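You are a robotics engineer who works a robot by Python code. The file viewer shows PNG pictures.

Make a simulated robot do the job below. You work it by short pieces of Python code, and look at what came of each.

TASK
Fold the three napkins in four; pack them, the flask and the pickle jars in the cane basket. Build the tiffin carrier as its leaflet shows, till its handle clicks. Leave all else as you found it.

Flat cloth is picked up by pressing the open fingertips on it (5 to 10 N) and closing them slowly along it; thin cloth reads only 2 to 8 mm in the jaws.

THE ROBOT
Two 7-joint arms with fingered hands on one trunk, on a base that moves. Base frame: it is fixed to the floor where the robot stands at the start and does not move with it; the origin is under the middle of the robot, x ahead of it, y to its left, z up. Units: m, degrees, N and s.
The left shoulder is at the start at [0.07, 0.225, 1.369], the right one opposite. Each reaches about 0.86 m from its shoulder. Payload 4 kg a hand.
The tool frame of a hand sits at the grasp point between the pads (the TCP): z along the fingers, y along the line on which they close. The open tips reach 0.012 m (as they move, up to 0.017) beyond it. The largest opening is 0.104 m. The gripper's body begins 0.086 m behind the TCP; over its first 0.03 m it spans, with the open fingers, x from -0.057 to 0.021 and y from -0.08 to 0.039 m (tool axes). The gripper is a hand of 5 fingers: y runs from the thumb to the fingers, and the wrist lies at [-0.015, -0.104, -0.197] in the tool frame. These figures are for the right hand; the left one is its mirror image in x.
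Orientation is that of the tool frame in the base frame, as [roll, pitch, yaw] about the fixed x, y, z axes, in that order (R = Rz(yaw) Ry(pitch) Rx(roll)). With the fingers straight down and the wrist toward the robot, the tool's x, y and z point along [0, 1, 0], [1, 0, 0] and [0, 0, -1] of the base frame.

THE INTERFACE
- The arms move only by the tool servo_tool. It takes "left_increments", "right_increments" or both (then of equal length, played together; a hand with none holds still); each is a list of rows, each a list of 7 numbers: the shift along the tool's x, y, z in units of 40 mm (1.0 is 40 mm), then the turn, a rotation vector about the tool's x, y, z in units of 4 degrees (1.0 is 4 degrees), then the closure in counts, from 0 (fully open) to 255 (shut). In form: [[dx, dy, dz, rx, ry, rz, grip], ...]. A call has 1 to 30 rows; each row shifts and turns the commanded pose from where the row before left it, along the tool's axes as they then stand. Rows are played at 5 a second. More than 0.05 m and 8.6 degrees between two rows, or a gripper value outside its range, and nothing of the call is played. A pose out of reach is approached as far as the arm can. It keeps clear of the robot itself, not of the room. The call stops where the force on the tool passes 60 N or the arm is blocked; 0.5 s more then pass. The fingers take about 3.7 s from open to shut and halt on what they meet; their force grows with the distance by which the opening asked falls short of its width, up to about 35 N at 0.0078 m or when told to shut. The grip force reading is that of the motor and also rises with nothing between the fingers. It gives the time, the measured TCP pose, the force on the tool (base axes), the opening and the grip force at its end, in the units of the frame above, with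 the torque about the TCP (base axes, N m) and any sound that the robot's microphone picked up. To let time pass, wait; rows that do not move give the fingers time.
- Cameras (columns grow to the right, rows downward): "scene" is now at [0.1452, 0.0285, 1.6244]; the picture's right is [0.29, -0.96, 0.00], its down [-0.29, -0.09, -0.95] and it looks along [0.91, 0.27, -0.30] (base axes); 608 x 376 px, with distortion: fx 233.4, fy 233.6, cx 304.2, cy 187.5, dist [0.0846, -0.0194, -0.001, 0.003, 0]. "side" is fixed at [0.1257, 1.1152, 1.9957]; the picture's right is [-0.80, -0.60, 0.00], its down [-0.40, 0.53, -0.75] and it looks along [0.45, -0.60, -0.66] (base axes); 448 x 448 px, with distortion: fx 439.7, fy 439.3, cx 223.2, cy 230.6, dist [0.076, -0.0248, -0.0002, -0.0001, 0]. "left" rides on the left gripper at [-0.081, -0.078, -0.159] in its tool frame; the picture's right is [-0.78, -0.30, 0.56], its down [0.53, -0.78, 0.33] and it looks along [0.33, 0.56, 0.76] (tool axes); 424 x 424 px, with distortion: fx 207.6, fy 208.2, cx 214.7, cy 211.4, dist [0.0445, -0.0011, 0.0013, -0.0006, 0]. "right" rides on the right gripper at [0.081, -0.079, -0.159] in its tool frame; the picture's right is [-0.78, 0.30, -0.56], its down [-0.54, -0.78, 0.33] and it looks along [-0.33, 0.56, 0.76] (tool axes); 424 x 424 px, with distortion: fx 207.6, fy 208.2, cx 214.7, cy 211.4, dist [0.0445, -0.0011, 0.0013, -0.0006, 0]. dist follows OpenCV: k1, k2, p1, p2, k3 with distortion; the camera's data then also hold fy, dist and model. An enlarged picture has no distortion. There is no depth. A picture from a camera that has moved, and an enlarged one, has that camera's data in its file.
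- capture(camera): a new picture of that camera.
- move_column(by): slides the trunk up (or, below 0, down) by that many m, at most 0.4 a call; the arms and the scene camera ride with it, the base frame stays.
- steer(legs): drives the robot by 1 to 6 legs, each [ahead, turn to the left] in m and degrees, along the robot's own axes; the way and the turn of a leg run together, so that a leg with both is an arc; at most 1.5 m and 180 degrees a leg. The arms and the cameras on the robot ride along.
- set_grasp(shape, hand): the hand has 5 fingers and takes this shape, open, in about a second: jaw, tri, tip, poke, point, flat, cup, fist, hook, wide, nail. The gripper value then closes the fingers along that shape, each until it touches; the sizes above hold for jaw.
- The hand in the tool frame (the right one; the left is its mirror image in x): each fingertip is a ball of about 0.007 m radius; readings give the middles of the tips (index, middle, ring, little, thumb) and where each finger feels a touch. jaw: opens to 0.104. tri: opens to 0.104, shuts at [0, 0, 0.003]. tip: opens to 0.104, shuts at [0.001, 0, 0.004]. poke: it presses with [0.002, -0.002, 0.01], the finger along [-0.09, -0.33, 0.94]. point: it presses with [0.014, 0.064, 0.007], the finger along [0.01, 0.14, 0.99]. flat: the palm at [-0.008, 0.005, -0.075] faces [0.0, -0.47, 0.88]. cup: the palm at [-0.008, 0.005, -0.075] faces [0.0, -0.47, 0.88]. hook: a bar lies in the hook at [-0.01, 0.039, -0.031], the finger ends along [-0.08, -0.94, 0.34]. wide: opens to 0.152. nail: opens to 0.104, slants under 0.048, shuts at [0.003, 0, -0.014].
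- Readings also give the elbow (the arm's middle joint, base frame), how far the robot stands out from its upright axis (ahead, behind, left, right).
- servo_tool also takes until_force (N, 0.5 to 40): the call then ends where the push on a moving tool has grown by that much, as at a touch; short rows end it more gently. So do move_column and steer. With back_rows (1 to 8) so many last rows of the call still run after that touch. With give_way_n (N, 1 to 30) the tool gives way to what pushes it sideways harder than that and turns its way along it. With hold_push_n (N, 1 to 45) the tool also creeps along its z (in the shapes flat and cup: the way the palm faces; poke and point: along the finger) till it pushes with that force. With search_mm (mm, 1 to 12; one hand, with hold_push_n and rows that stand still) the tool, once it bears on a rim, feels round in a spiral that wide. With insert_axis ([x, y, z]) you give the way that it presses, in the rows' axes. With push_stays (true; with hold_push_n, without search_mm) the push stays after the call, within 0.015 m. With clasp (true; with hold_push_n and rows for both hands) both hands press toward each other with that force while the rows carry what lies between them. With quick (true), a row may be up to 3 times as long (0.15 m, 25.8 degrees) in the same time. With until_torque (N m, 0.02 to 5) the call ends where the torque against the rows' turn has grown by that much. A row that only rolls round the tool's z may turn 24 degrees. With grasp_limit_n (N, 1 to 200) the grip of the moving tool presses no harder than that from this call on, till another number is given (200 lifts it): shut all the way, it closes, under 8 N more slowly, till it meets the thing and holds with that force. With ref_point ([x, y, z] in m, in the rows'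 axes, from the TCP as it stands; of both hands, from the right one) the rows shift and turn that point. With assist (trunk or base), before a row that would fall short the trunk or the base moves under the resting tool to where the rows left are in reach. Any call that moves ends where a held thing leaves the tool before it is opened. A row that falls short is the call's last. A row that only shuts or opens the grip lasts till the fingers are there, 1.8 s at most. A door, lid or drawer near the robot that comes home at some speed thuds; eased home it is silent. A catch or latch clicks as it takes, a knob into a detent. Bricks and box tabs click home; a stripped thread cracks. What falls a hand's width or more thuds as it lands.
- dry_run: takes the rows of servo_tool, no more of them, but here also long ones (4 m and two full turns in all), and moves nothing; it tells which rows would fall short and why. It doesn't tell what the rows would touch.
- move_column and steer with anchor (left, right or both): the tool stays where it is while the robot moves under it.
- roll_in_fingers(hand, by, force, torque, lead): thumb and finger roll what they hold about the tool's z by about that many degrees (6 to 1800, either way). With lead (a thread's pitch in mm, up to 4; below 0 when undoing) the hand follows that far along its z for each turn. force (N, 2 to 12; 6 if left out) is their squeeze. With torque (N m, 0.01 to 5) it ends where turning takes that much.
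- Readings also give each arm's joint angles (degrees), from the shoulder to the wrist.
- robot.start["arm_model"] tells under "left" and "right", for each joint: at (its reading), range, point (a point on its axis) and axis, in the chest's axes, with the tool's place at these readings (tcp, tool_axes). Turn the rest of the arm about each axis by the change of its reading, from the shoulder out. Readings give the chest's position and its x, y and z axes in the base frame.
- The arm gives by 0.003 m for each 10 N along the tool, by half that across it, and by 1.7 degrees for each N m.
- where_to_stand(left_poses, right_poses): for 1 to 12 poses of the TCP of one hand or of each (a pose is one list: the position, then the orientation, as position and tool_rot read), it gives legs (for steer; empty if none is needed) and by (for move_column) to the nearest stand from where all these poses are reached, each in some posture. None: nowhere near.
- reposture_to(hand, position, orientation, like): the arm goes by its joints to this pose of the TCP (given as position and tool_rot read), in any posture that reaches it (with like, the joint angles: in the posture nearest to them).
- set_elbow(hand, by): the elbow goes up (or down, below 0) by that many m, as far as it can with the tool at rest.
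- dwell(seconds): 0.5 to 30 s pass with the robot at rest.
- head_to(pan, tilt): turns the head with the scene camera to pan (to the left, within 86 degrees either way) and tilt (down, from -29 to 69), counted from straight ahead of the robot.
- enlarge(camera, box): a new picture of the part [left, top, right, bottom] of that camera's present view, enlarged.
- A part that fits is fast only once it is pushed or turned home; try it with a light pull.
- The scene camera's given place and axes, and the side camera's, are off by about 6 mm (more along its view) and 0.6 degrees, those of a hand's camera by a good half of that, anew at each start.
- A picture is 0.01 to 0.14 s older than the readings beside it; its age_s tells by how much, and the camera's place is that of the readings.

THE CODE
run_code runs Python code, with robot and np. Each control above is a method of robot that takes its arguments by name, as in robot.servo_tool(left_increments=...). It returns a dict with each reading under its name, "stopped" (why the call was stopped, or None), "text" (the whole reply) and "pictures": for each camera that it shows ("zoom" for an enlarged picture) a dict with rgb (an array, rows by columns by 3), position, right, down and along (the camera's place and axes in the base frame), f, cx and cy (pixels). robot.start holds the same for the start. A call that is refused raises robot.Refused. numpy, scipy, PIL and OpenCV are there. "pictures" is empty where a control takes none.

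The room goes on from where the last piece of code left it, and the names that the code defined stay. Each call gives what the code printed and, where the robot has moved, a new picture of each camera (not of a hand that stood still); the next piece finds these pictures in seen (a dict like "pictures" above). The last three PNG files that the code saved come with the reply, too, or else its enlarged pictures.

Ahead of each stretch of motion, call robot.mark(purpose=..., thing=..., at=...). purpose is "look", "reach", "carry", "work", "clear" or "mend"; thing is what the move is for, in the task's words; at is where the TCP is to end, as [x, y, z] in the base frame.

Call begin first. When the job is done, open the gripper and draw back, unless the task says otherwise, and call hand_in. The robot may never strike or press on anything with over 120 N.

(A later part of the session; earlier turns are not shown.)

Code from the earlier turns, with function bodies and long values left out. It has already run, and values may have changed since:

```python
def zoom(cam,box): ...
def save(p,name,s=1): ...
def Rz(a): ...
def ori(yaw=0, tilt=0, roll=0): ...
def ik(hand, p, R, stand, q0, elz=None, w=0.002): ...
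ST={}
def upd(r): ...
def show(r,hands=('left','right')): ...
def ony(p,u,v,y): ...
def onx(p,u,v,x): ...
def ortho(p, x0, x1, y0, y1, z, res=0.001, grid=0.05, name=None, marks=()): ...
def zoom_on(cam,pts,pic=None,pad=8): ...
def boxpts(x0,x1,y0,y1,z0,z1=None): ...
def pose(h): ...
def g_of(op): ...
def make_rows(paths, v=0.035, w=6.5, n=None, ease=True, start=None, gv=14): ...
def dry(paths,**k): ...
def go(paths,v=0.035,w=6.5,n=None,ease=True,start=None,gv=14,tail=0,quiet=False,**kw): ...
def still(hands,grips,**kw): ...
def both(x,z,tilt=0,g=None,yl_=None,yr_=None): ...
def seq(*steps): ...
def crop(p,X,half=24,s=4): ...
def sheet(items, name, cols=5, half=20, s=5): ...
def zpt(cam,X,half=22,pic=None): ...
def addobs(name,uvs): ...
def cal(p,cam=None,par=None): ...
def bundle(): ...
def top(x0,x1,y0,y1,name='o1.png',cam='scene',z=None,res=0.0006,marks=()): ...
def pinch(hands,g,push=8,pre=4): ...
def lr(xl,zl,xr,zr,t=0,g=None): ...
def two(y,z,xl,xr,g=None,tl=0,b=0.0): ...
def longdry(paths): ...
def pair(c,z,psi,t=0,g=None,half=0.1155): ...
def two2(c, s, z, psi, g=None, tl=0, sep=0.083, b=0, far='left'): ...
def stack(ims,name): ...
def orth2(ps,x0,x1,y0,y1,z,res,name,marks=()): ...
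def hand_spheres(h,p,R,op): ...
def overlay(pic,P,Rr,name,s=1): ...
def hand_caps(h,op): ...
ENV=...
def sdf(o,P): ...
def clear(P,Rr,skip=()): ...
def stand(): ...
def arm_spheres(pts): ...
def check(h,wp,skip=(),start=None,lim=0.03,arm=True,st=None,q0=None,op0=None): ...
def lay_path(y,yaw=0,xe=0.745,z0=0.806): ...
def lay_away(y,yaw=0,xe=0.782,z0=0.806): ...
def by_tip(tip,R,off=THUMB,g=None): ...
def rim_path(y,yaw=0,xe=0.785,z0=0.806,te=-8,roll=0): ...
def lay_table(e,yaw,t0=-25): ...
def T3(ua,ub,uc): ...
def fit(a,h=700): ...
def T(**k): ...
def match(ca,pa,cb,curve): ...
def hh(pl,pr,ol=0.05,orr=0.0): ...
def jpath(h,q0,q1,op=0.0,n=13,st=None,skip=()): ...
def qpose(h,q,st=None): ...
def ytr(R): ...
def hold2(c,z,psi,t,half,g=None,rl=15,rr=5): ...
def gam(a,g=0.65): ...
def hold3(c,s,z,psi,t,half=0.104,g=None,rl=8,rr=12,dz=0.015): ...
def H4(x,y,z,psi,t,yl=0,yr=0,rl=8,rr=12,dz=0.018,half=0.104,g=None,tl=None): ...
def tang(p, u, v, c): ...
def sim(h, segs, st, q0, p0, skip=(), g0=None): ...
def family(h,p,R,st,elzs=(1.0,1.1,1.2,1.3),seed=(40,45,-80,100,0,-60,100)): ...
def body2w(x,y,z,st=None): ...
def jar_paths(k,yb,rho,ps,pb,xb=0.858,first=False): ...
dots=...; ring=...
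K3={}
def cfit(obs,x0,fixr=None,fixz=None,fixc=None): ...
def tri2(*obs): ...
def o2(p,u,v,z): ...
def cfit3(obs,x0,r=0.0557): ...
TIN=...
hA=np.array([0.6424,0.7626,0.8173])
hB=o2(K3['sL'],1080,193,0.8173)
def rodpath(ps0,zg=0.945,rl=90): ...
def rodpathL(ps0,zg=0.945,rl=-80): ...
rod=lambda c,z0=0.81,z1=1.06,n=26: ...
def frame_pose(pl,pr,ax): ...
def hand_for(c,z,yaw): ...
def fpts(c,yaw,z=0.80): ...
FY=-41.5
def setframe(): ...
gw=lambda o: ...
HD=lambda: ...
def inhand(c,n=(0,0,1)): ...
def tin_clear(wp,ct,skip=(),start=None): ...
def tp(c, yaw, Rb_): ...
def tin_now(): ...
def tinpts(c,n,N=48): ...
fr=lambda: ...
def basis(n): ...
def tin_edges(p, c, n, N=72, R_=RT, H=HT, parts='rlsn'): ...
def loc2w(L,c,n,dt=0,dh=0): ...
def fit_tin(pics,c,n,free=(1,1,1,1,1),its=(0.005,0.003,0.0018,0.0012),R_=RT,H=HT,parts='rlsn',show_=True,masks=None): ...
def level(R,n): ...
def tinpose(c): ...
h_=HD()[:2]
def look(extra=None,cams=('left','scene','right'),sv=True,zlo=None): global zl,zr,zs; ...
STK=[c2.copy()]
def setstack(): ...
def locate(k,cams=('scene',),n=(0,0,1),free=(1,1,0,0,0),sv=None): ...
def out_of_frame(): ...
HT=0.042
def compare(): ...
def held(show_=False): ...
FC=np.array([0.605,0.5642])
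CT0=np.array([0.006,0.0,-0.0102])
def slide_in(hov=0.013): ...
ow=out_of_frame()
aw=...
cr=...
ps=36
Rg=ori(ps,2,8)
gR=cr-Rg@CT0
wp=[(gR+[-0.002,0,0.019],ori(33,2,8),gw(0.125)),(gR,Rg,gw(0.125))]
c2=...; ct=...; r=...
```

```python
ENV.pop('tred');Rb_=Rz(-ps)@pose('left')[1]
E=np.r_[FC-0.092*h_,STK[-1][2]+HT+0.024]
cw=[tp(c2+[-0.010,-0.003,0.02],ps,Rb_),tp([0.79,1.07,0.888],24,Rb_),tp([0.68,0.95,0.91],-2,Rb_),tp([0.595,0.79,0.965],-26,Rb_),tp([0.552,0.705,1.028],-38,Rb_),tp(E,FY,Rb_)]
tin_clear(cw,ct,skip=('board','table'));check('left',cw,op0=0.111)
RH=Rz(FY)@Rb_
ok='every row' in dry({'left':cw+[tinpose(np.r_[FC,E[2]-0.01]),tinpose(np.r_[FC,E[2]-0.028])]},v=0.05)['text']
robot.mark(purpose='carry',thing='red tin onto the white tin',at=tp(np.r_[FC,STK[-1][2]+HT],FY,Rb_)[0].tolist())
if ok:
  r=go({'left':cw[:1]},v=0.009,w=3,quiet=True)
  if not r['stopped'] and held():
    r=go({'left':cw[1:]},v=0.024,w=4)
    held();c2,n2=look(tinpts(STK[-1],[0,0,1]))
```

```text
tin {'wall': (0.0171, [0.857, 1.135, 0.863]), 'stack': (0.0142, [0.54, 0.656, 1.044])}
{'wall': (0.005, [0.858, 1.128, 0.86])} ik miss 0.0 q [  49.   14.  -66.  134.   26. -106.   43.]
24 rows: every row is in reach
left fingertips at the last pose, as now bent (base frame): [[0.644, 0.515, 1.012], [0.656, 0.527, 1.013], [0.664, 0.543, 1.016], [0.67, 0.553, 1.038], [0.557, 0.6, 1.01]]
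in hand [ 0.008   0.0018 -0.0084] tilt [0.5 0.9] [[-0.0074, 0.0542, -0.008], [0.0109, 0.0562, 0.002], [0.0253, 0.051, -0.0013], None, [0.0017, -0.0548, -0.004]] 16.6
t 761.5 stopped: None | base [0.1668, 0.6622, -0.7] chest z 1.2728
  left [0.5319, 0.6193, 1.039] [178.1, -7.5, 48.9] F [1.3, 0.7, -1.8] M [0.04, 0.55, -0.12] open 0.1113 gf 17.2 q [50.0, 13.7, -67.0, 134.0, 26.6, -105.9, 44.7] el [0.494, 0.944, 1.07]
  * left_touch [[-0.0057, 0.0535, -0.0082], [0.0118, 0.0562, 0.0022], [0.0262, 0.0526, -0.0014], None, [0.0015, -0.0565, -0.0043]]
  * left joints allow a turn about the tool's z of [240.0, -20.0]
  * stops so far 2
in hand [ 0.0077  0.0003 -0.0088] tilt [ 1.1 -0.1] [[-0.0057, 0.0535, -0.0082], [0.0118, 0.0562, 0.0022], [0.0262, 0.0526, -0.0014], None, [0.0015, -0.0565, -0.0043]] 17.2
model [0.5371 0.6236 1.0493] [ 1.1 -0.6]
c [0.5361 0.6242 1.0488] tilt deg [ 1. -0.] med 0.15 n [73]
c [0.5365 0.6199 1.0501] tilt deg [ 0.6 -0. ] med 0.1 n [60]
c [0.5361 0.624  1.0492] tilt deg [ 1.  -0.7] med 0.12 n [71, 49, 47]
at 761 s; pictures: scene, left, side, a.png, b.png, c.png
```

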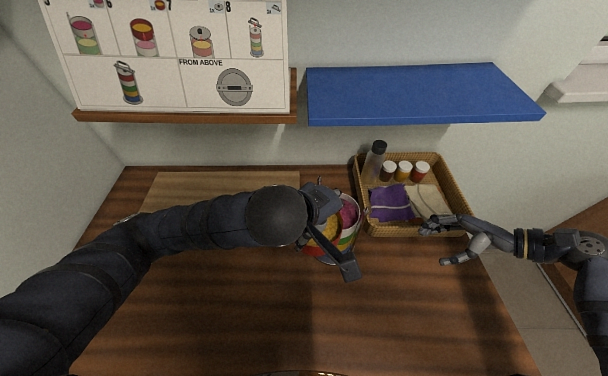

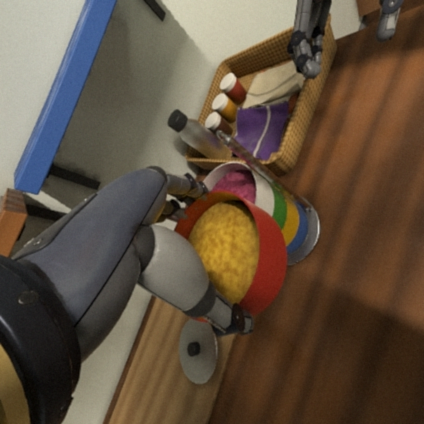

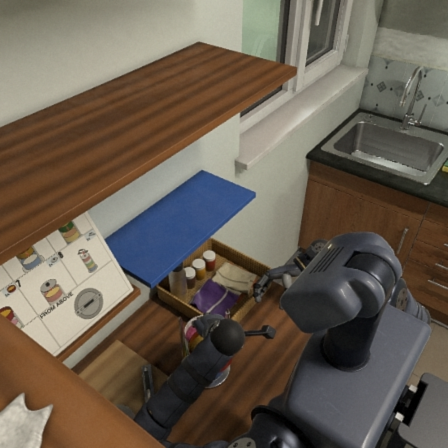

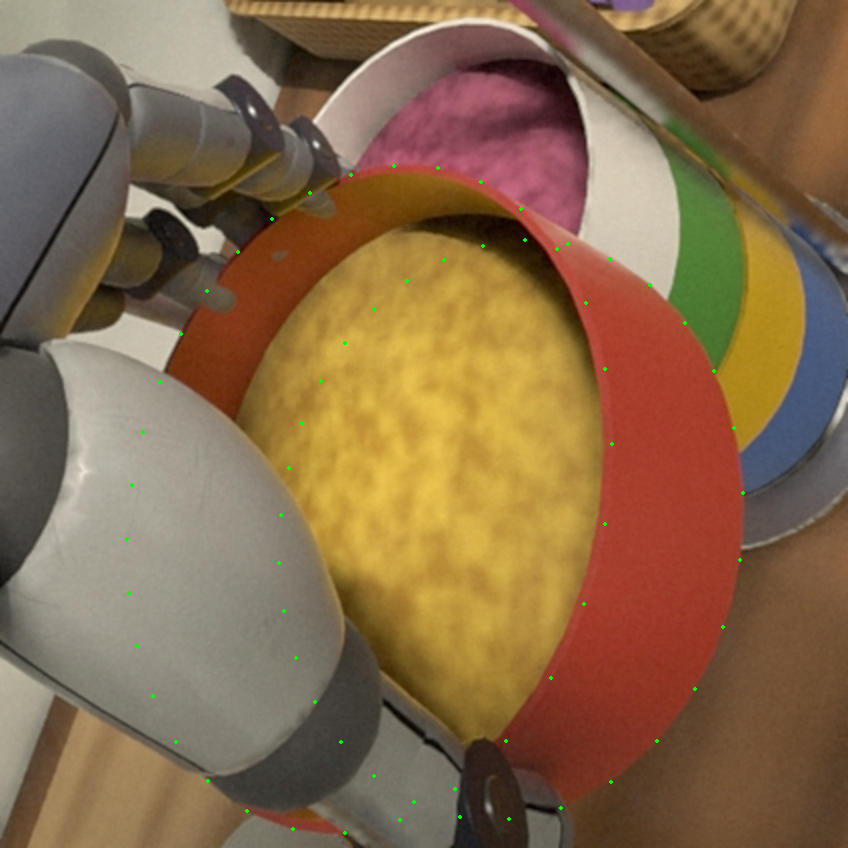

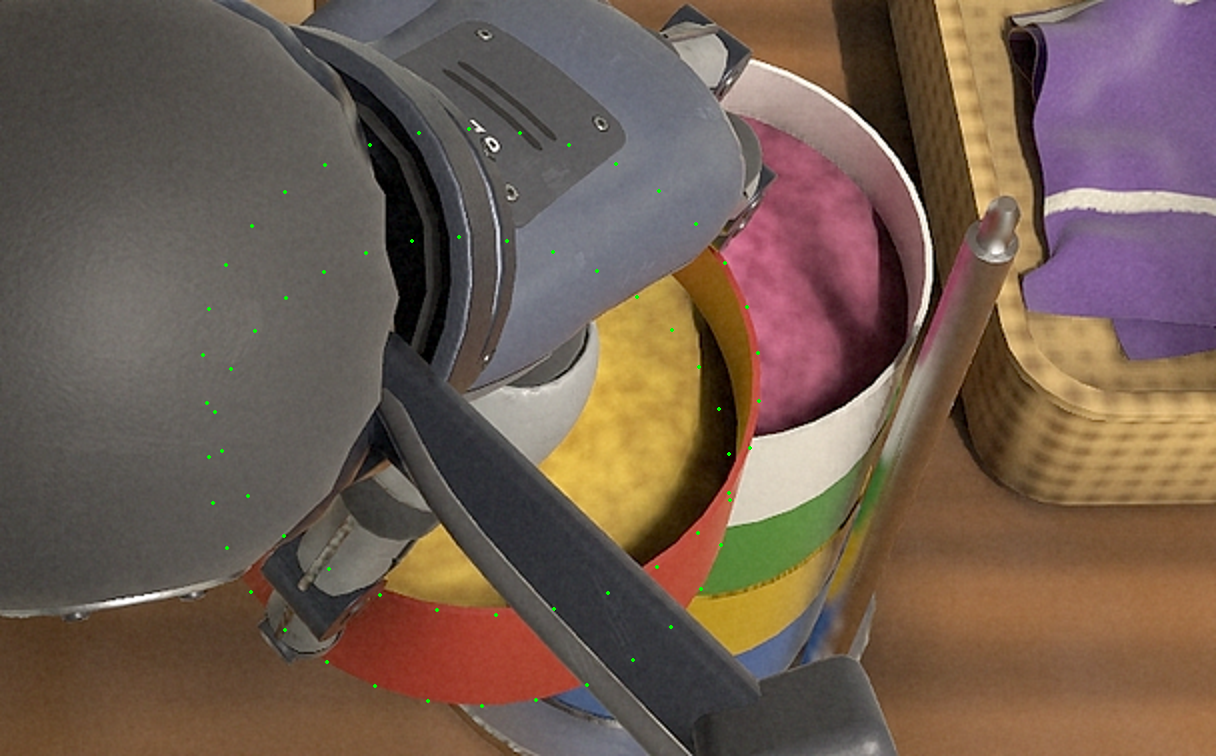

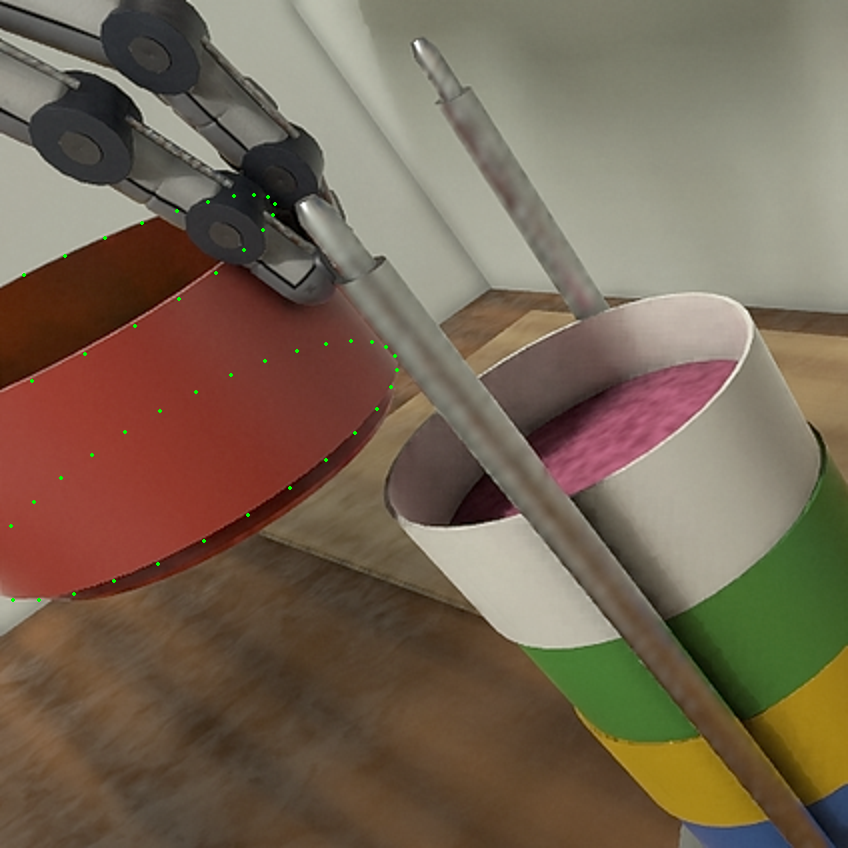

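```python
c2=np.array([0.5361,0.6241,1.049]);n2=np.array([np.radians(0.9),np.radians(-0.1),1]);n2/=np.linalg.norm(n2)
ct,nt=inhand(c2,n2);nb=n2-np.array([np.radians(0.4),0,0]);RH=level(pose('left')[1],nb/np.linalg.norm(nb))
r=slide_in();held();c2,n2=compare()
```

```text
tin {'rodL': (0.0028, [0.603, 0.567, 1.039]), 'rodR': (0.0036, [0.603, 0.567, 1.039]), 'stack': (0.008, [0.605, 0.565, 1.038])}
{'rodL': (0.017, [0.55, 0.604, 1.038])} ik miss 0.0 q [ 54.   7. -67. 115.  26. -96.  39.]
t 763.9 stopped: None | base [0.1668, 0.6622, -0.7] chest z 1.2725
  left [0.6008, 0.5602, 1.0284] [177.7, -7.8, 48.4] F [-0.7, 0.0, -2.1] M [-0.19, 0.07, 0.16] open 0.1114 gf 17.1 q [56.4, 8.0, -69.5, 115.1, 28.3, -94.0, 41.7] el [0.518, 0.911, 1.096]
  * left_touch [[-0.0059, 0.0533, -0.0076], [0.012, 0.0549, 0.0026], [0.0276, 0.0522, -0.0011], None, [0.0011, -0.0547, -0.0044]]
  * left joints allow a turn about the tool's z of [190.0, -110.0]
  * stops so far 2
in hand [ 0.0093 -0.0004 -0.0077] tilt [0.2 0.7] [[-0.0059, 0.0533, -0.0076], [0.012, 0.0549, 0.0026], [0.0276, 0.0522, -0.0011], None, [0.0011, -0.0547, -0.0044]] 17.1
model [0.605  0.565  1.0384] [ 0.4 -0.1]
c [0.6056 0.5668 1.0373] tilt deg [0.2 0.6] med 0.09 n [76]
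c [0.6055 0.565  1.0376] tilt deg [-0.1  0.6] med 0.14 n [92]
c [0.6058 0.5668 1.0371] tilt deg [-0.   0.4] med 0.22 n [74, 91, 70]
held bottom - lower rim (mm) [1.8 1.2 8.8] lower [0.6037 0.5651 0.9864]
held bottom - lower rim (mm) [ 1.7  1.1 11.1] lower [0.6039 0.5633 0.9845]
at 764 s; pictures: scene, left, side, a.png, b.png, c.png
```

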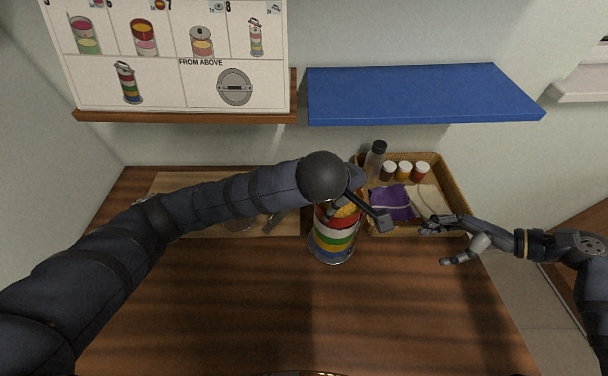

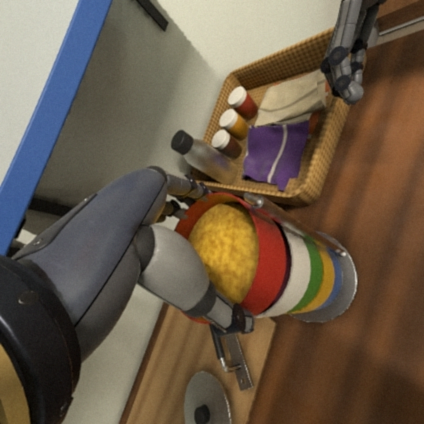

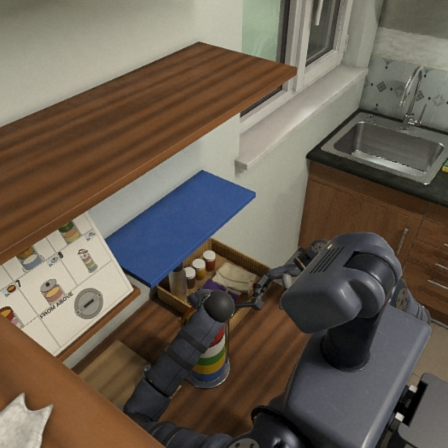

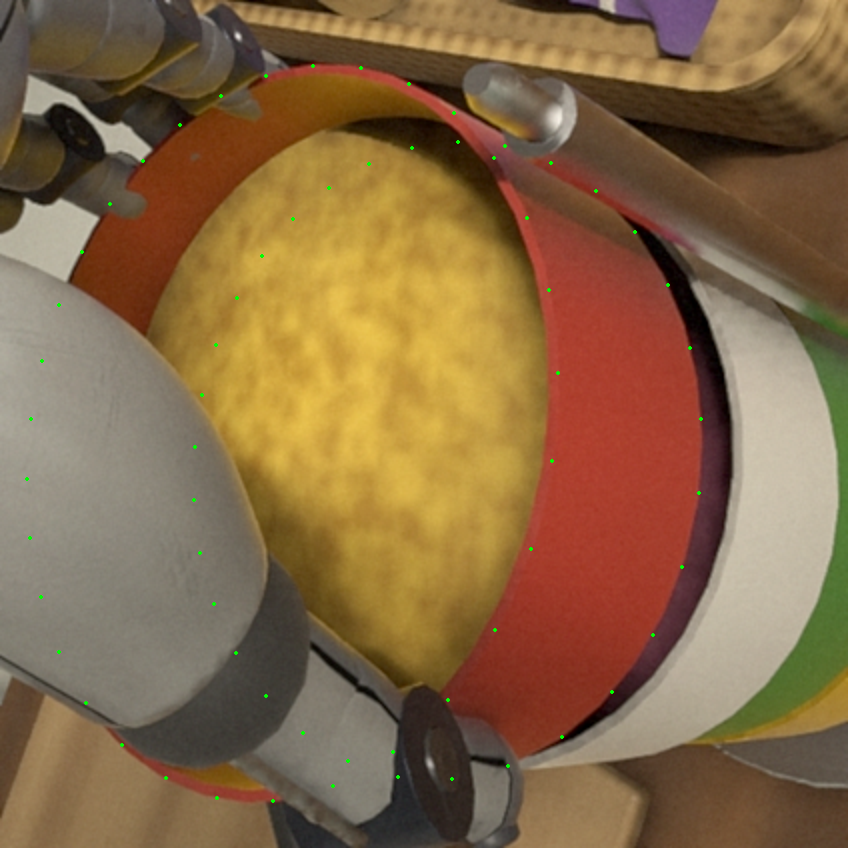

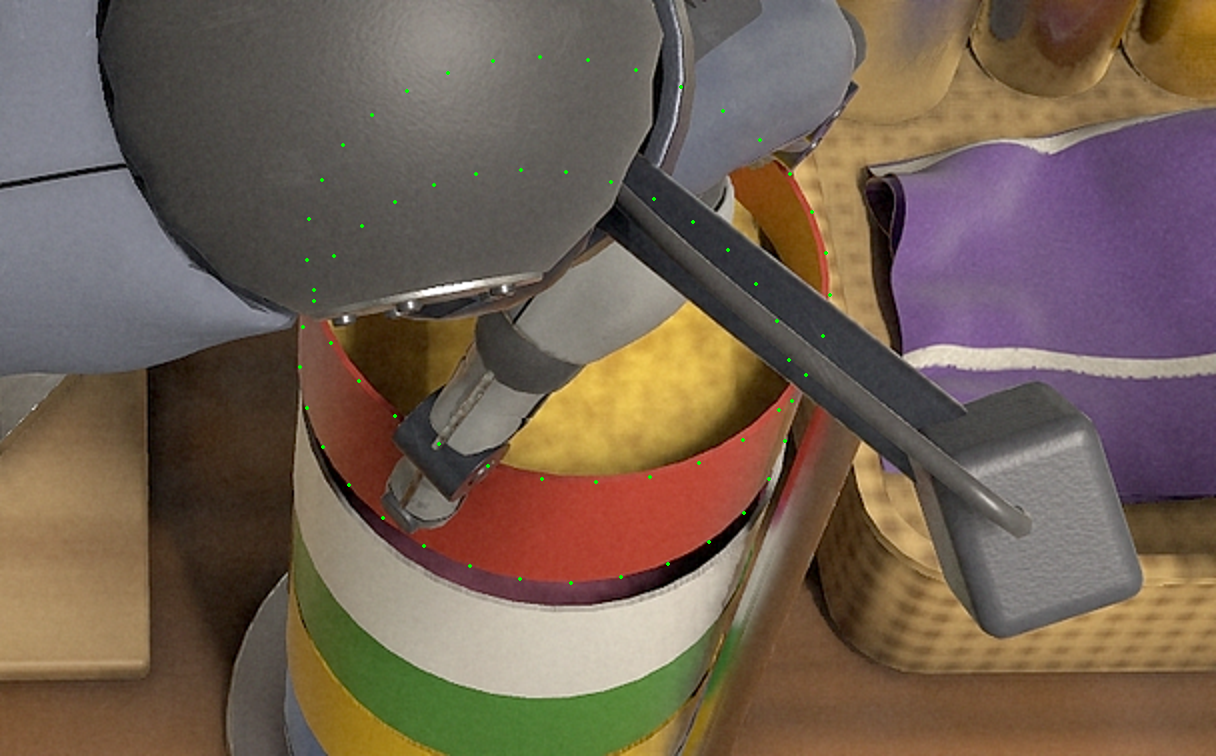

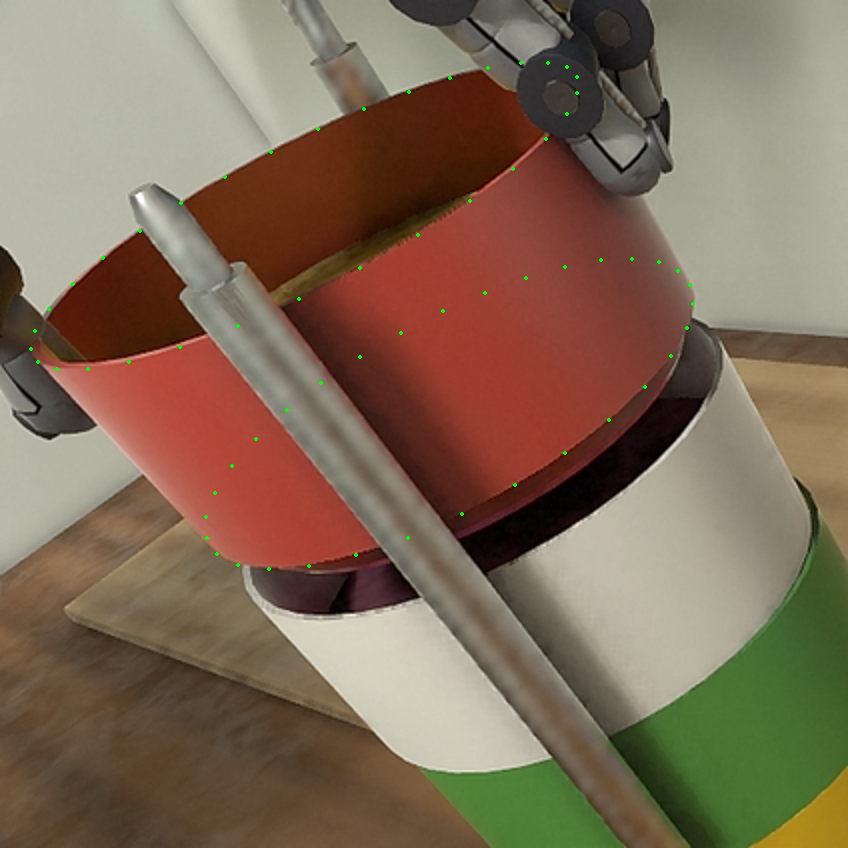

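```python
ct,nt=inhand(c2,n2);RH=pose('left')[1]
tg=np.array([0.6049,0.5655]);zs_=STK[-1][2]+HT
r=go({'left':[tinpose(np.r_[tg,zs_+0.0065]),tinpose(np.r_[tg,zs_-0.004])]},v=0.0035,ease=False,until_force=6)
c2,n2=compare()
```

```text
t 765.6 stopped: stopped in row 5 (left hand): the force on the tool changed by as much as was asked; the commanded pose now lies on the row's line, as far along as the tool got | base [0.1669, 0.6622, -0.7] chest z 1.2725
  left [0.6002, 0.5589, 1.0163] [177.9, -7.8, 48.4] F [-0.2, 0.5, 0.6] M [-0.07, 0.1, -0.03] open 0.1119 gf 17.1 q [55.3, 8.2, -70.5, 114.4, 27.1, -92.8, 41.7] el [0.515, 0.911, 1.09]
  * left_touch [[-0.0059, 0.0532, -0.008], [0.0124, 0.055, 0.0025], [0.0265, 0.052, -0.0005], None, [0.0011, -0.055, -0.0036]]
  * left joints allow a turn about the tool's z of [190.0, -40.0]
  * stops so far 2
  * stopped in row 5 (left hand) the force on the tool changed by as much as was asked; the commanded pose now lies on the row's line, as far along as the tool got
model [0.6053 0.5655 1.025 ] [0.1 0.3]
c [0.6054 0.5658 1.0252] tilt deg [0.1 0.3] med 0.09 n [73]
c [0.6049 0.5637 1.0258] tilt deg [0.2 0.3] med 0.19 n [94]
c [0.6054 0.5657 1.0252] tilt deg [0.1 0.2] med 0.17 n [74, 94, 66]
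held bottom - lower rim (mm) [ 0.6 -0.3  1.3] lower [0.6048 0.5658 0.9819]
held bottom - lower rim (mm) [ 0.5 -1.   0.3] lower [0.6043 0.5645 0.9834]
at 766 s; pictures: scene, left, side, a.png, b.png, c.png
```

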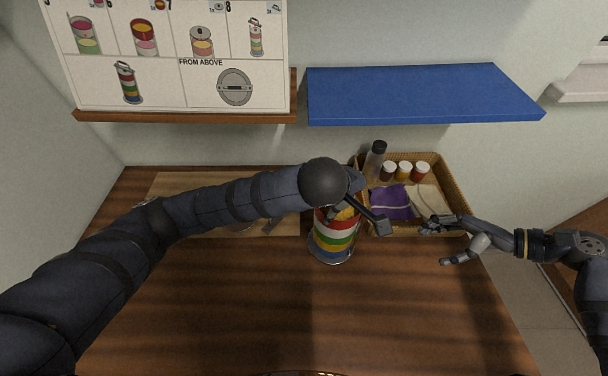

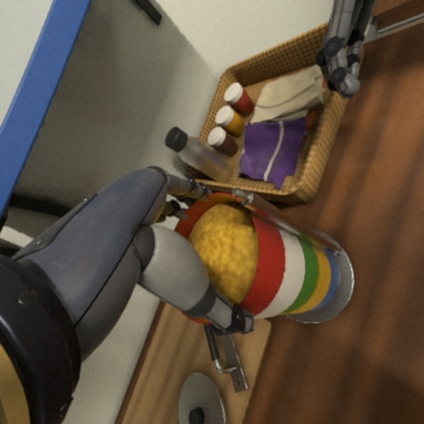

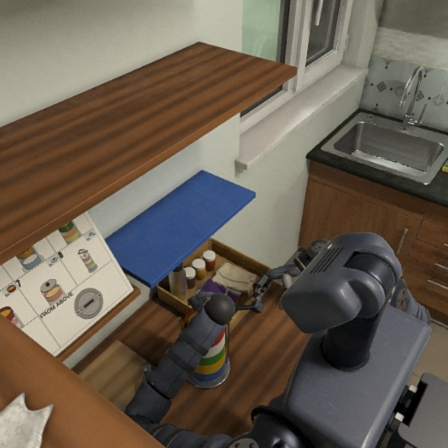

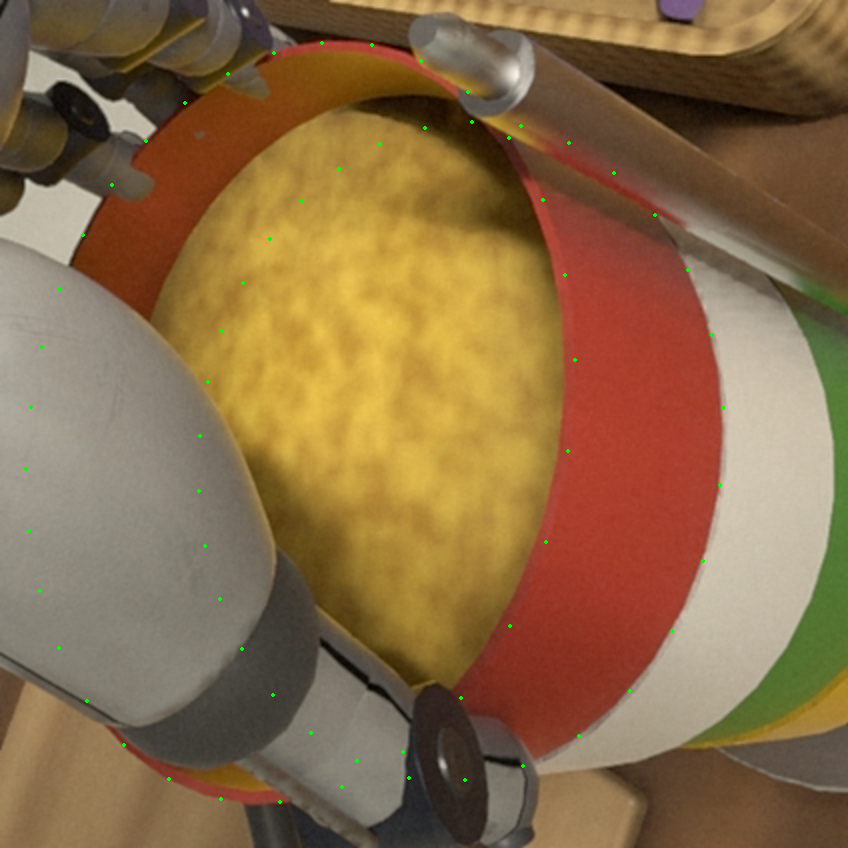

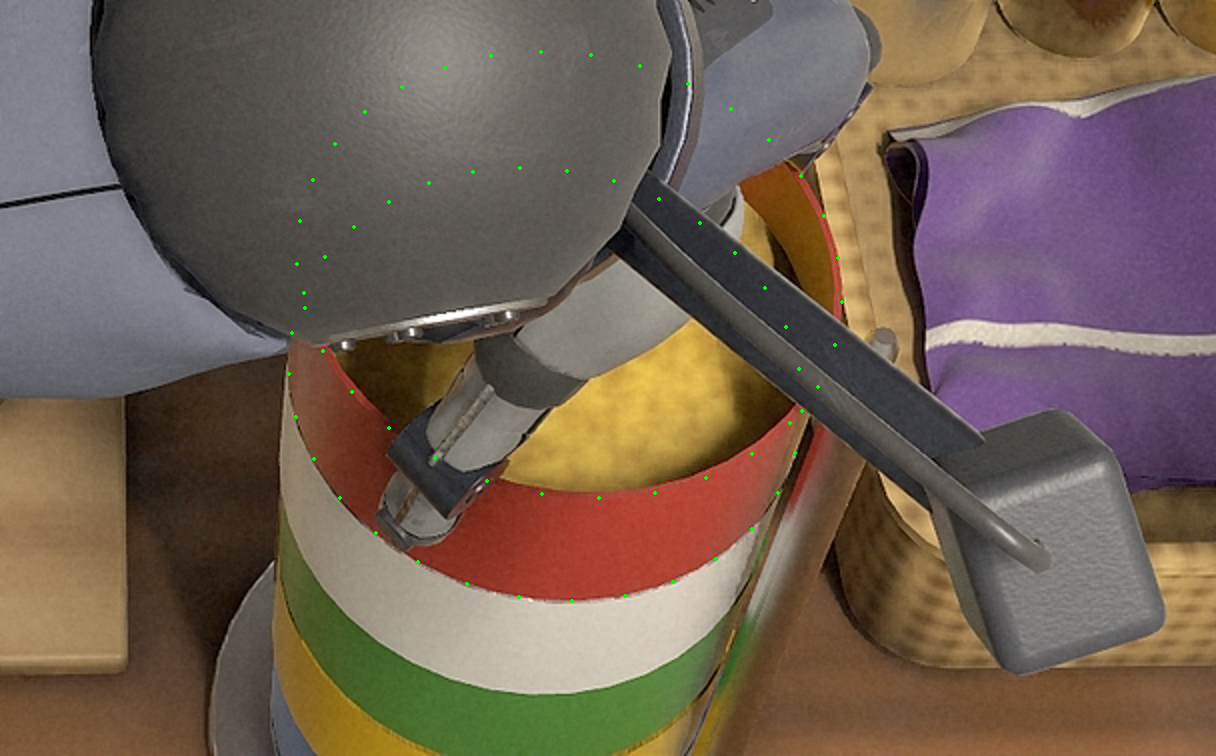

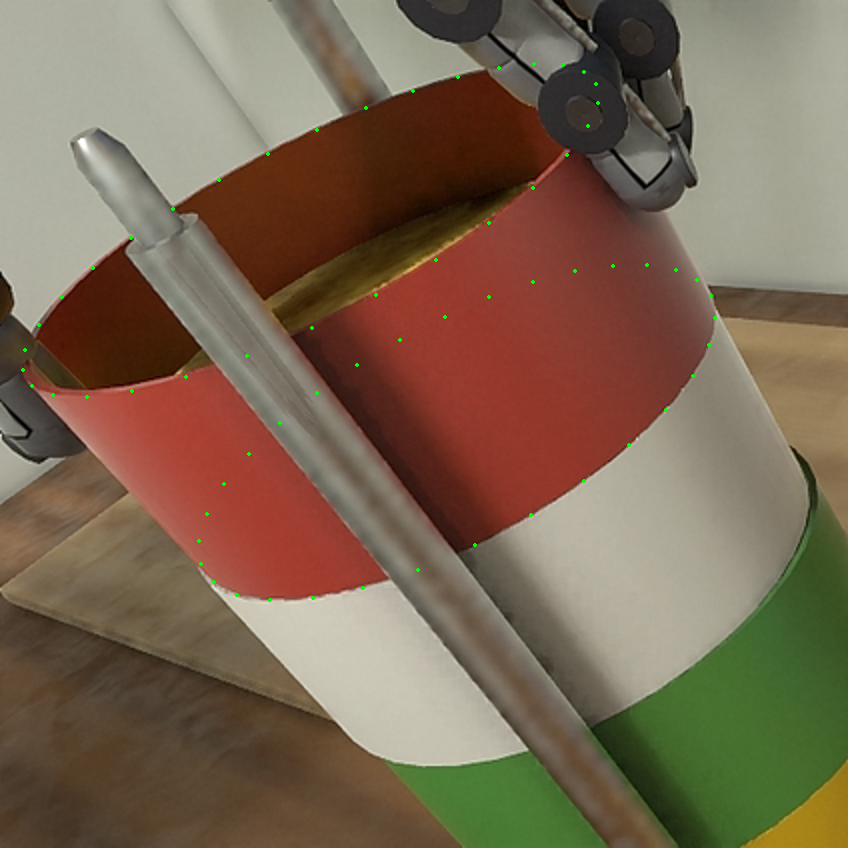

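```python
robot.mark(purpose='clear',thing='red tin',at=(pose('left')[0]+[0,0,0.03]).tolist())
r=still('left',[gw(0.118),gw(0.130)],grasp_limit_n=200)
c2,n2=look(tinpts(STK[-1],[0,0,1]),sv=False);STK.append(c2.copy());setstack()
KN=np.array([0.6906,0.8517,0.8346])
p_,R_=pose('left');Rg=ori(-30,3,0);gL=np.array([0.6906,0.8517,0.8325])-Rg@np.array([0.0025,0,0])
ow=[(p_+[0,0,0.025],R_,gw(0.13)),(p_+[-0.008,0.02,0.062],ori(-40,3,6),gw(0.12))]
aw=[(np.array([0.605,0.68,1.07]),ori(-36,4,3),gw(0.09)),(np.array([0.645,0.80,0.96]),Rg,gw(0.06)),(gL+[-0.004,-0.005,0.045],Rg,gw(0.05)),(gL+[0,0,0.022],Rg,gw(0.048))]
best,worst,qs,pp,q=sim('left',[(ow,0.13,('stack',)),(aw[:1],0.11,()),(aw[1:2],0.08,()),(aw[2:]+[(gL,Rg)],0.05,('knob',))],stand(),ST['left_joint angles'],pose('left'))
print({k:v for k,v in best.items() if v[0]<0.04},worst);print(np.array(qs))
d=dry({'left':ow+aw},v=0.05)
hC=(hA+hB)/2;print(hC)
for ps,tl,rl in((-129.5,0,0),(-129.5,8,0),(-129.5,-10,0),(-129.5,8,-10),(50.5,-20,0),(50.5,-10,0)):
    R=ori(ps,tl,rl);p=np.r_[hC[:2],0.858]
    o=[]
    for dz in(0,0.04):
        q,e,er,pts=ik('left',p+[0,0,dz],R,stand(),[45,30,-57,75,40,-60,-40 if ps<0 else 100]);c=clear(*hand_spheres('left',p+[0,0,dz],R,0.04),tuple('hd%d'%i for i in range(7))+('board','table','lid','knob'));c.update({'arm:'+k:v for k,v in clear(*arm_spheres(pts)).items()})
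        print(ps,tl,rl,dz,q.round(0),round(e,4),{k:round(v,3) for k,v in c.items() if v<0.05})
```

```text
t 767.2 stopped: None | base [0.1668, 0.6622, -0.7] chest z 1.2725
  left [0.6002, 0.5587, 1.0162] [177.6, -7.8, 48.4] F [0.1, 0.4, 1.3] M [-0.1, 0.11, -0.1] open 0.1298 gf 0.1 q [55.2, 8.3, -70.6, 114.5, 26.8, -92.6, 41.8] el [0.514, 0.912, 1.09]
  * left_mean force [-0.01, 0.43, 1.03]
  * right_mean force [-1.76, 1.86, -0.37]
  * left joints allow a turn about the tool's z of [190.0, -40.0]
  * stops so far 2
model [0.6052 0.5653 1.0249] [-0.1  0.5]
c [0.6054 0.5654 1.0252] tilt deg [0.3 0.2] med 0.09 n [75]
c [0.6053 0.5645 1.0253] tilt deg [0.3 0.1] med 0.13 n [105]
c [0.6055 0.5654 1.0251] tilt deg [0.2 0. ] med 0.13 n [74, 104, 64]
{'table': (0.019, [0.69, 0.85, 0.83]), 'blue': (0.037, [0.6, 0.57, 1.07]), 'leafshelf': (0.039, [0.6, 0.68, 1.07]), 'rodL': (0.007, [0.6, 0.65, 1.07]), 'board': (0.008, [0.69, 0.85, 0.83]), 'lid': (0.001, [0.69, 0.85, 0.83])} 2.8753916558784777e-06
[[  59.    9.  -63.  120.   34. -101.   43.]
 [  53.   27.  -54.  131.   39.  -95.   40.]
 [  35.   49.  -50.  124.   39.  -68.   31.]
 [  28.   48.  -53.  101.   39.  -45.   19.]]
15 rows: every row is in reach
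left fingertips at the last pose, as now bent (base frame): [[0.746, 0.809, 0.864], [0.756, 0.824, 0.863], [0.764, 0.838, 0.866], [0.767, 0.854, 0.887], [0.626, 0.886, 0.857]]
[0.6917 0.7219 0.8173]
-129.5 0 0 0 [ 50.  13. -49.  58.  79. -95. -97.] 0.0 {'arm:leafshelf': 0.049}
-129.5 0 0 0.04 [ 52.  14. -49.  63.  81. -98. -92.] 0.0 {'leafshelf': 0.013, 'leaflet': 0.033, 'br0.715': 0.035, 'arm:leafshelf': 0.013, 'arm:leaflet': 0.033, 'arm:br0.715': 0.035}
-129.5 8 0 0 [  50.   10.  -44.   49.   81.  -98. -103.] 0.0 {}
-129.5 8 0 0.04 [  51.   12.  -44.   56.   84. -101.  -97.] 0.0 {'leafshelf': 0.029, 'leaflet': 0.049, 'arm:leafshelf': 0.029, 'arm:leaflet': 0.049}
-129.5 -10 0 0 [ 51.  15. -56.  66.  74. -91. -89.] 0.0 {'leafshelf': 0.038, 'rodL': 0.046, 'br0.715': 0.037, 'arm:leafshelf': 0.037, 'arm:br0.715': 0.037}
-129.5 -10 0 0.04 [ 53.  16. -55.  70.  76. -95. -85.] 0.0 {'leafshelf': -0.002, 'leaflet': 0.018, 'rodL': 0.046, 'br0.715': 0.009, 'arm:leafshelf': -0.002, 'arm:leaflet': 0.018, 'arm:br0.715': 0.009}
-129.5 8 -10 0 [  56.    3.  -42.   32.   76. -104. -104.] 0.0001 {}
-129.5 8 -10 0.04 [  56.    6.  -43.   42.   80. -107.  -96.] 0.0 {'leafshelf': 0.035, 'br0.715': 0.049, 'arm:leafshelf': 0.026, 'arm:leaflet': 0.047, 'arm:br0.715': 0.049}
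50.5 -20 0 0 [ 51.  18. -69.  86.  37. -98. 109.] 0.0 {'leafshelf': 0.049, 'arm:leafshelf': 0.049}
50.5 -20 0 0.04 [  54.   19.  -68.   90.   40. -103.  110.] 0.0 {'blue': 0.045, 'leafshelf': 0.023, 'leaflet': 0.044, 'arm:leafshelf': 0.023, 'arm:leaflet': 0.044}
50.5 -10 0 0 [  51.   16.  -73.   87.   28. -103.  113.] 0.0 {'rodL': 0.021, 'stack': 0.035, 'arm:rodL': 0.021, 'arm:stack': 0.035}
50.5 -10 0 0.04 [  54.   17.  -72.   91.   31. -108.  113.] 0.0 {'leafshelf': 0.049, 'rodL': 0.037, 'arm:leafshelf': 0.049, 'arm:rodL': 0.037}
at 767 s; pictures: scene, left, side, 1315_zoom.png, 1317_zoom.png, 1319_zoom.png
```

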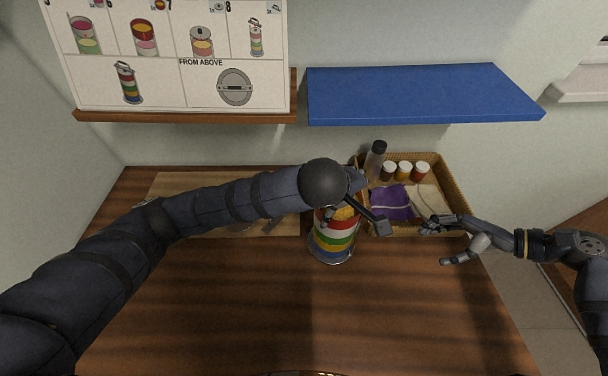

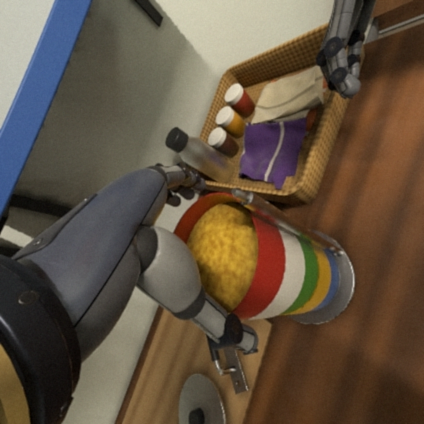

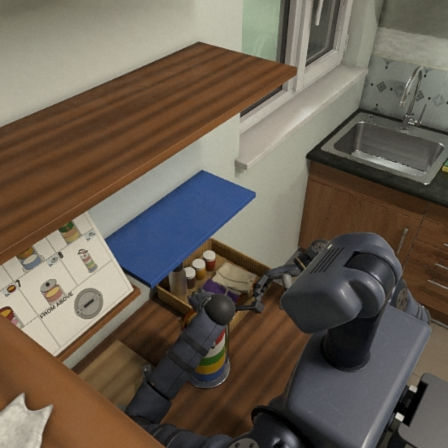

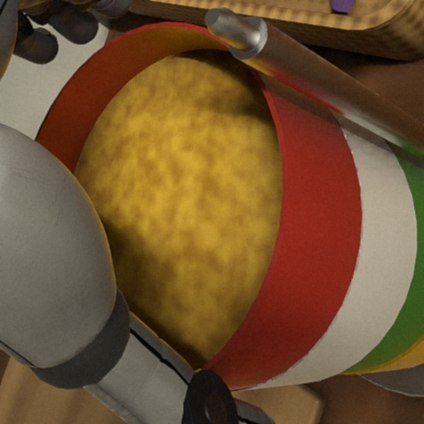

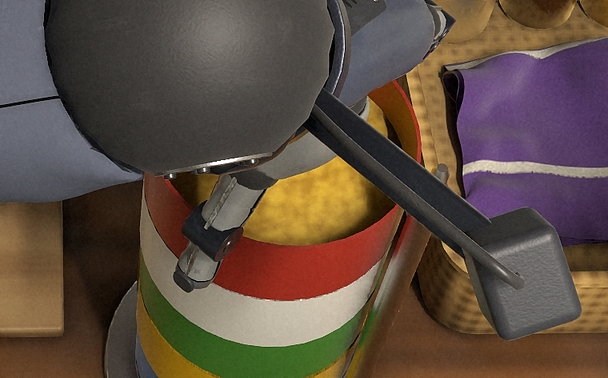

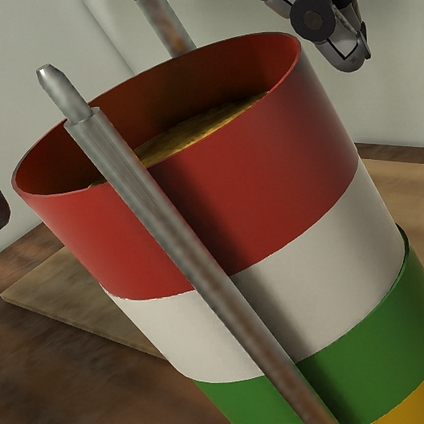

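```python
ow=[(p_+[0,0,0.028],R_,gw(0.13)),(p_+[-0.010,0.018,0.070],ori(-40,3,6),gw(0.12))]
aw[0]=(np.array([0.598,0.685,1.082]),ori(-36,4,3),gw(0.095))
best,worst,qs,pp,q=sim('left',[(ow,0.13,('stack',)),(aw[:1],0.11,()),(aw[1:2],0.085,()),(aw[2:],0.05,('knob',))],stand(),ST['left_joint angles'],pose('left'))
print({k:v for k,v in best.items() if v[0]<0.04},worst);check('left',ow+aw,op0=0.10)
r=go({'left':ow[:1]},v=0.015,quiet=True)
robot.mark(purpose='reach',thing='lid of the tiffin carrier (knob)',at=gL.tolist())
if not r['stopped']: r=go({'left':ow[1:]+aw},v=0.033)
print(ST['left_fingertips'])
zl=cal(zoom_on('left',ring(KN,0.058,0.817),pad=6),'left');dots(zl,np.vstack([ring(KN,0.0563,0.8172),ring(KN,0.0115,0.8346,16)]),'a.png')
pics=[cal(zoom_on(cm,tinpts(STK[-1],[0,0,1]),pad=6),cm) for cm in('scene','right')]
for p in pics: fit_tin([p],STK[-1],[0,0,1],free=(1,1,1,0,0))
c_,n_=fit_tin(pics,STK[-1],[0,0,1])
```

```text
{'blue': (0.037, [0.59, 0.57, 1.08]), 'rodL': (0.018, [0.6, 0.65, 1.08]), 'board': (0.03, [0.69, 0.85, 0.85]), 'lid': (0.023, [0.69, 0.85, 0.85])} 3.0220662166011644e-06
{'rodL': (0.017, [0.594, 0.644, 1.084]), 'board': (0.029, [0.689, 0.85, 0.854]), 'lid': (0.022, [0.689, 0.85, 0.854]), 'stack': (-0.007, [0.6, 0.559, 1.026])} ik miss 0.0 q [ 28.  48. -50. 104.  40. -48.  18.]
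t 772.0 stopped: None | base [0.1668, 0.6622, -0.7] chest z 1.2719
  left [0.6881, 0.8501, 0.8546] [176.8, -0.1, 60.0] F [1.2, 0.4, 1.1] M [0.07, 0.2, -0.03] open 0.049 gf 0.2 q [39.1, 53.1, -65.7, 104.7, 39.4, -42.6, 28.1] el [0.384, 1.138, 1.112]
  * left joints allow a turn about the tool's z of [190.0, -120.0]
  * stops so far 2
[[-0.0057, 0.0319, 0.0044], [0.0114, 0.0307, 0.0036], [0.0271, 0.0322, 0.0], [0.0417, 0.0352, -0.0122], [0.0018, -0.0318, 0.0033]]
c [0.6044 0.5659 1.027 ] tilt deg [0. 0.] med 0.11 n [110]
c [0.6055 0.565  1.025 ] tilt deg [0. 0.] med 0.2 n [105]
c [0.6056 0.5655 1.025 ] tilt deg [0.1 0. ] med 0.22 n [110, 104]
at 772 s; pictures: scene, left, side, a.png
```

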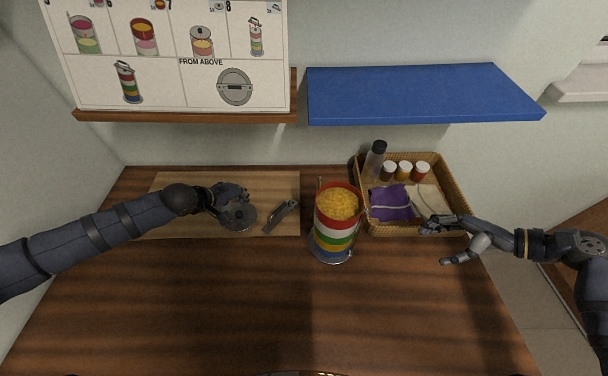

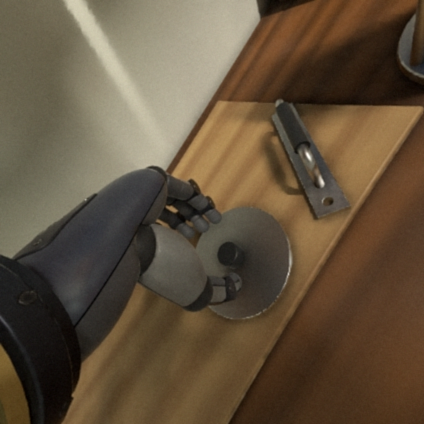

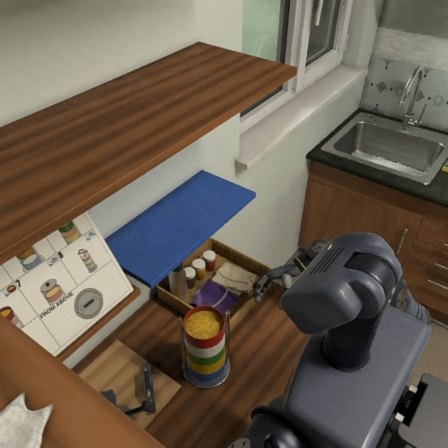

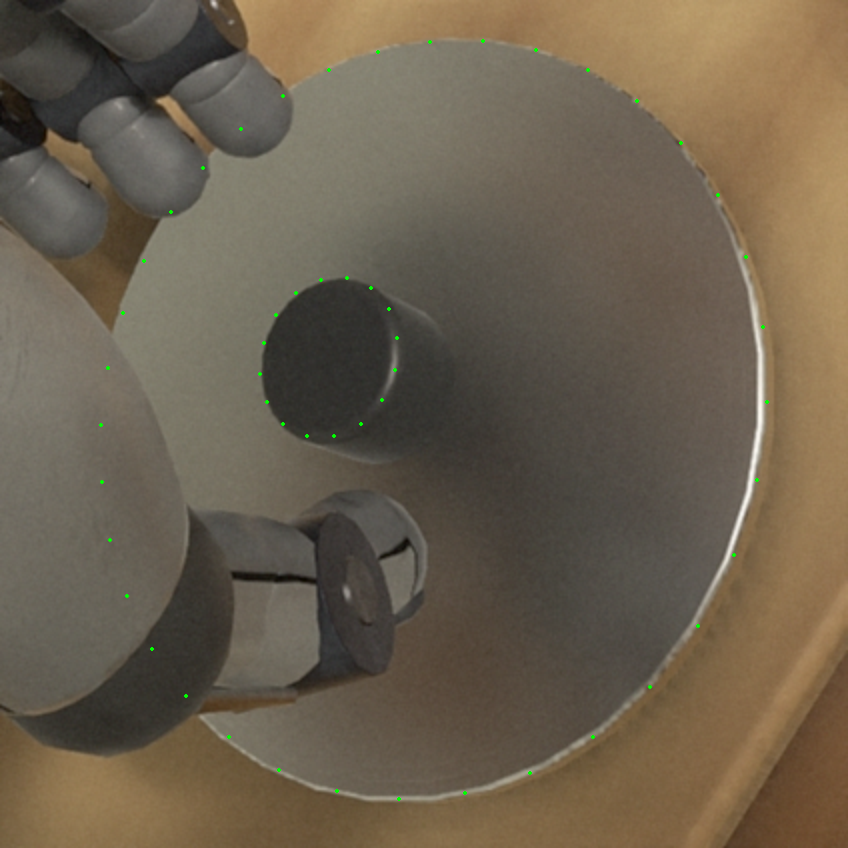

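```python
K3['lH']=cal(zoom('left',[245,90,375,220]),'left');save(K3['lH'],'b.png',2)
gL=np.array([0.6906,0.8517,0.8322])-Rg@np.array([0.0027,0,0])
r=go({'left':[(gL,Rg,gw(0.04))]},v=0.012,quiet=True)
r=still('left',[gw(0.012)]*3,grasp_limit_n=15);print(ST['left_fingertips'])
LR=0.0560
def lidfit(c,n,cams=('left',),sv=None,its=(0.004,0.002,0.0012)):
    pics=[cal(zoom_on(cm,ring(c,0.06,c[2]),pad=6),cm) for cm in cams]
    c2,n2=fit_tin(pics,c,n,R_=LR,H=0.003,parts='rl',its=its)
    if sv:
        nn,a,b_=basis(n2);t=np.linspace(0,2*np.pi,32,endpoint=False);C=np.outer(np.cos(t),a)+np.outer(np.sin(t),b_)
        for p,s in zip(pics,sv): dots(p,np.vstack([c2+LR*C,c2+0.0115*C[::2]+0.0165*nn]),s)
    return c2,n2
c2,n2=lidfit(np.array([0.6906,0.8517,0.818]),[0,0,1],sv=['a.png'])
```

```text
t 774.5 stopped: None | base [0.1668, 0.6622, -0.7] chest z 1.2718
  left [0.6895, 0.8492, 0.8331] [176.8, -0.1, 60.0] F [-0.4, -0.5, 2.2] M [0.02, 0.02, 0.09] open 0.0202 gf 14.9 q [37.5, 51.4, -66.1, 101.6, 37.7, -40.2, 27.8] el [0.384, 1.131, 1.102]
  * left_mean force [-0.32, -0.21, 3.6]
  * left_touch [[-0.004, 0.0122, 0.0034], [0.0079, 0.0116, 0.0041], None, None, [-0.0001, -0.0096, 0.0037]]
  * right_mean force [-1.69, 1.85, -0.12]
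  * left joints allow a turn about the tool's z of [180.0, -110.0]
  * stops so far 2
[[-0.0055, 0.0161, 0.0029], [0.0106, 0.0168, 0.0042], [0.0271, 0.0121, 0.0], [0.043, 0.0138, -0.0114], [-0.0005, -0.013, 0.0021]]
c [0.6937 0.8498 0.8203] tilt deg [3.7 1.1] med 0.2 n [51]
at 775 s; pictures: scene, left, side, b.png, a.png
```

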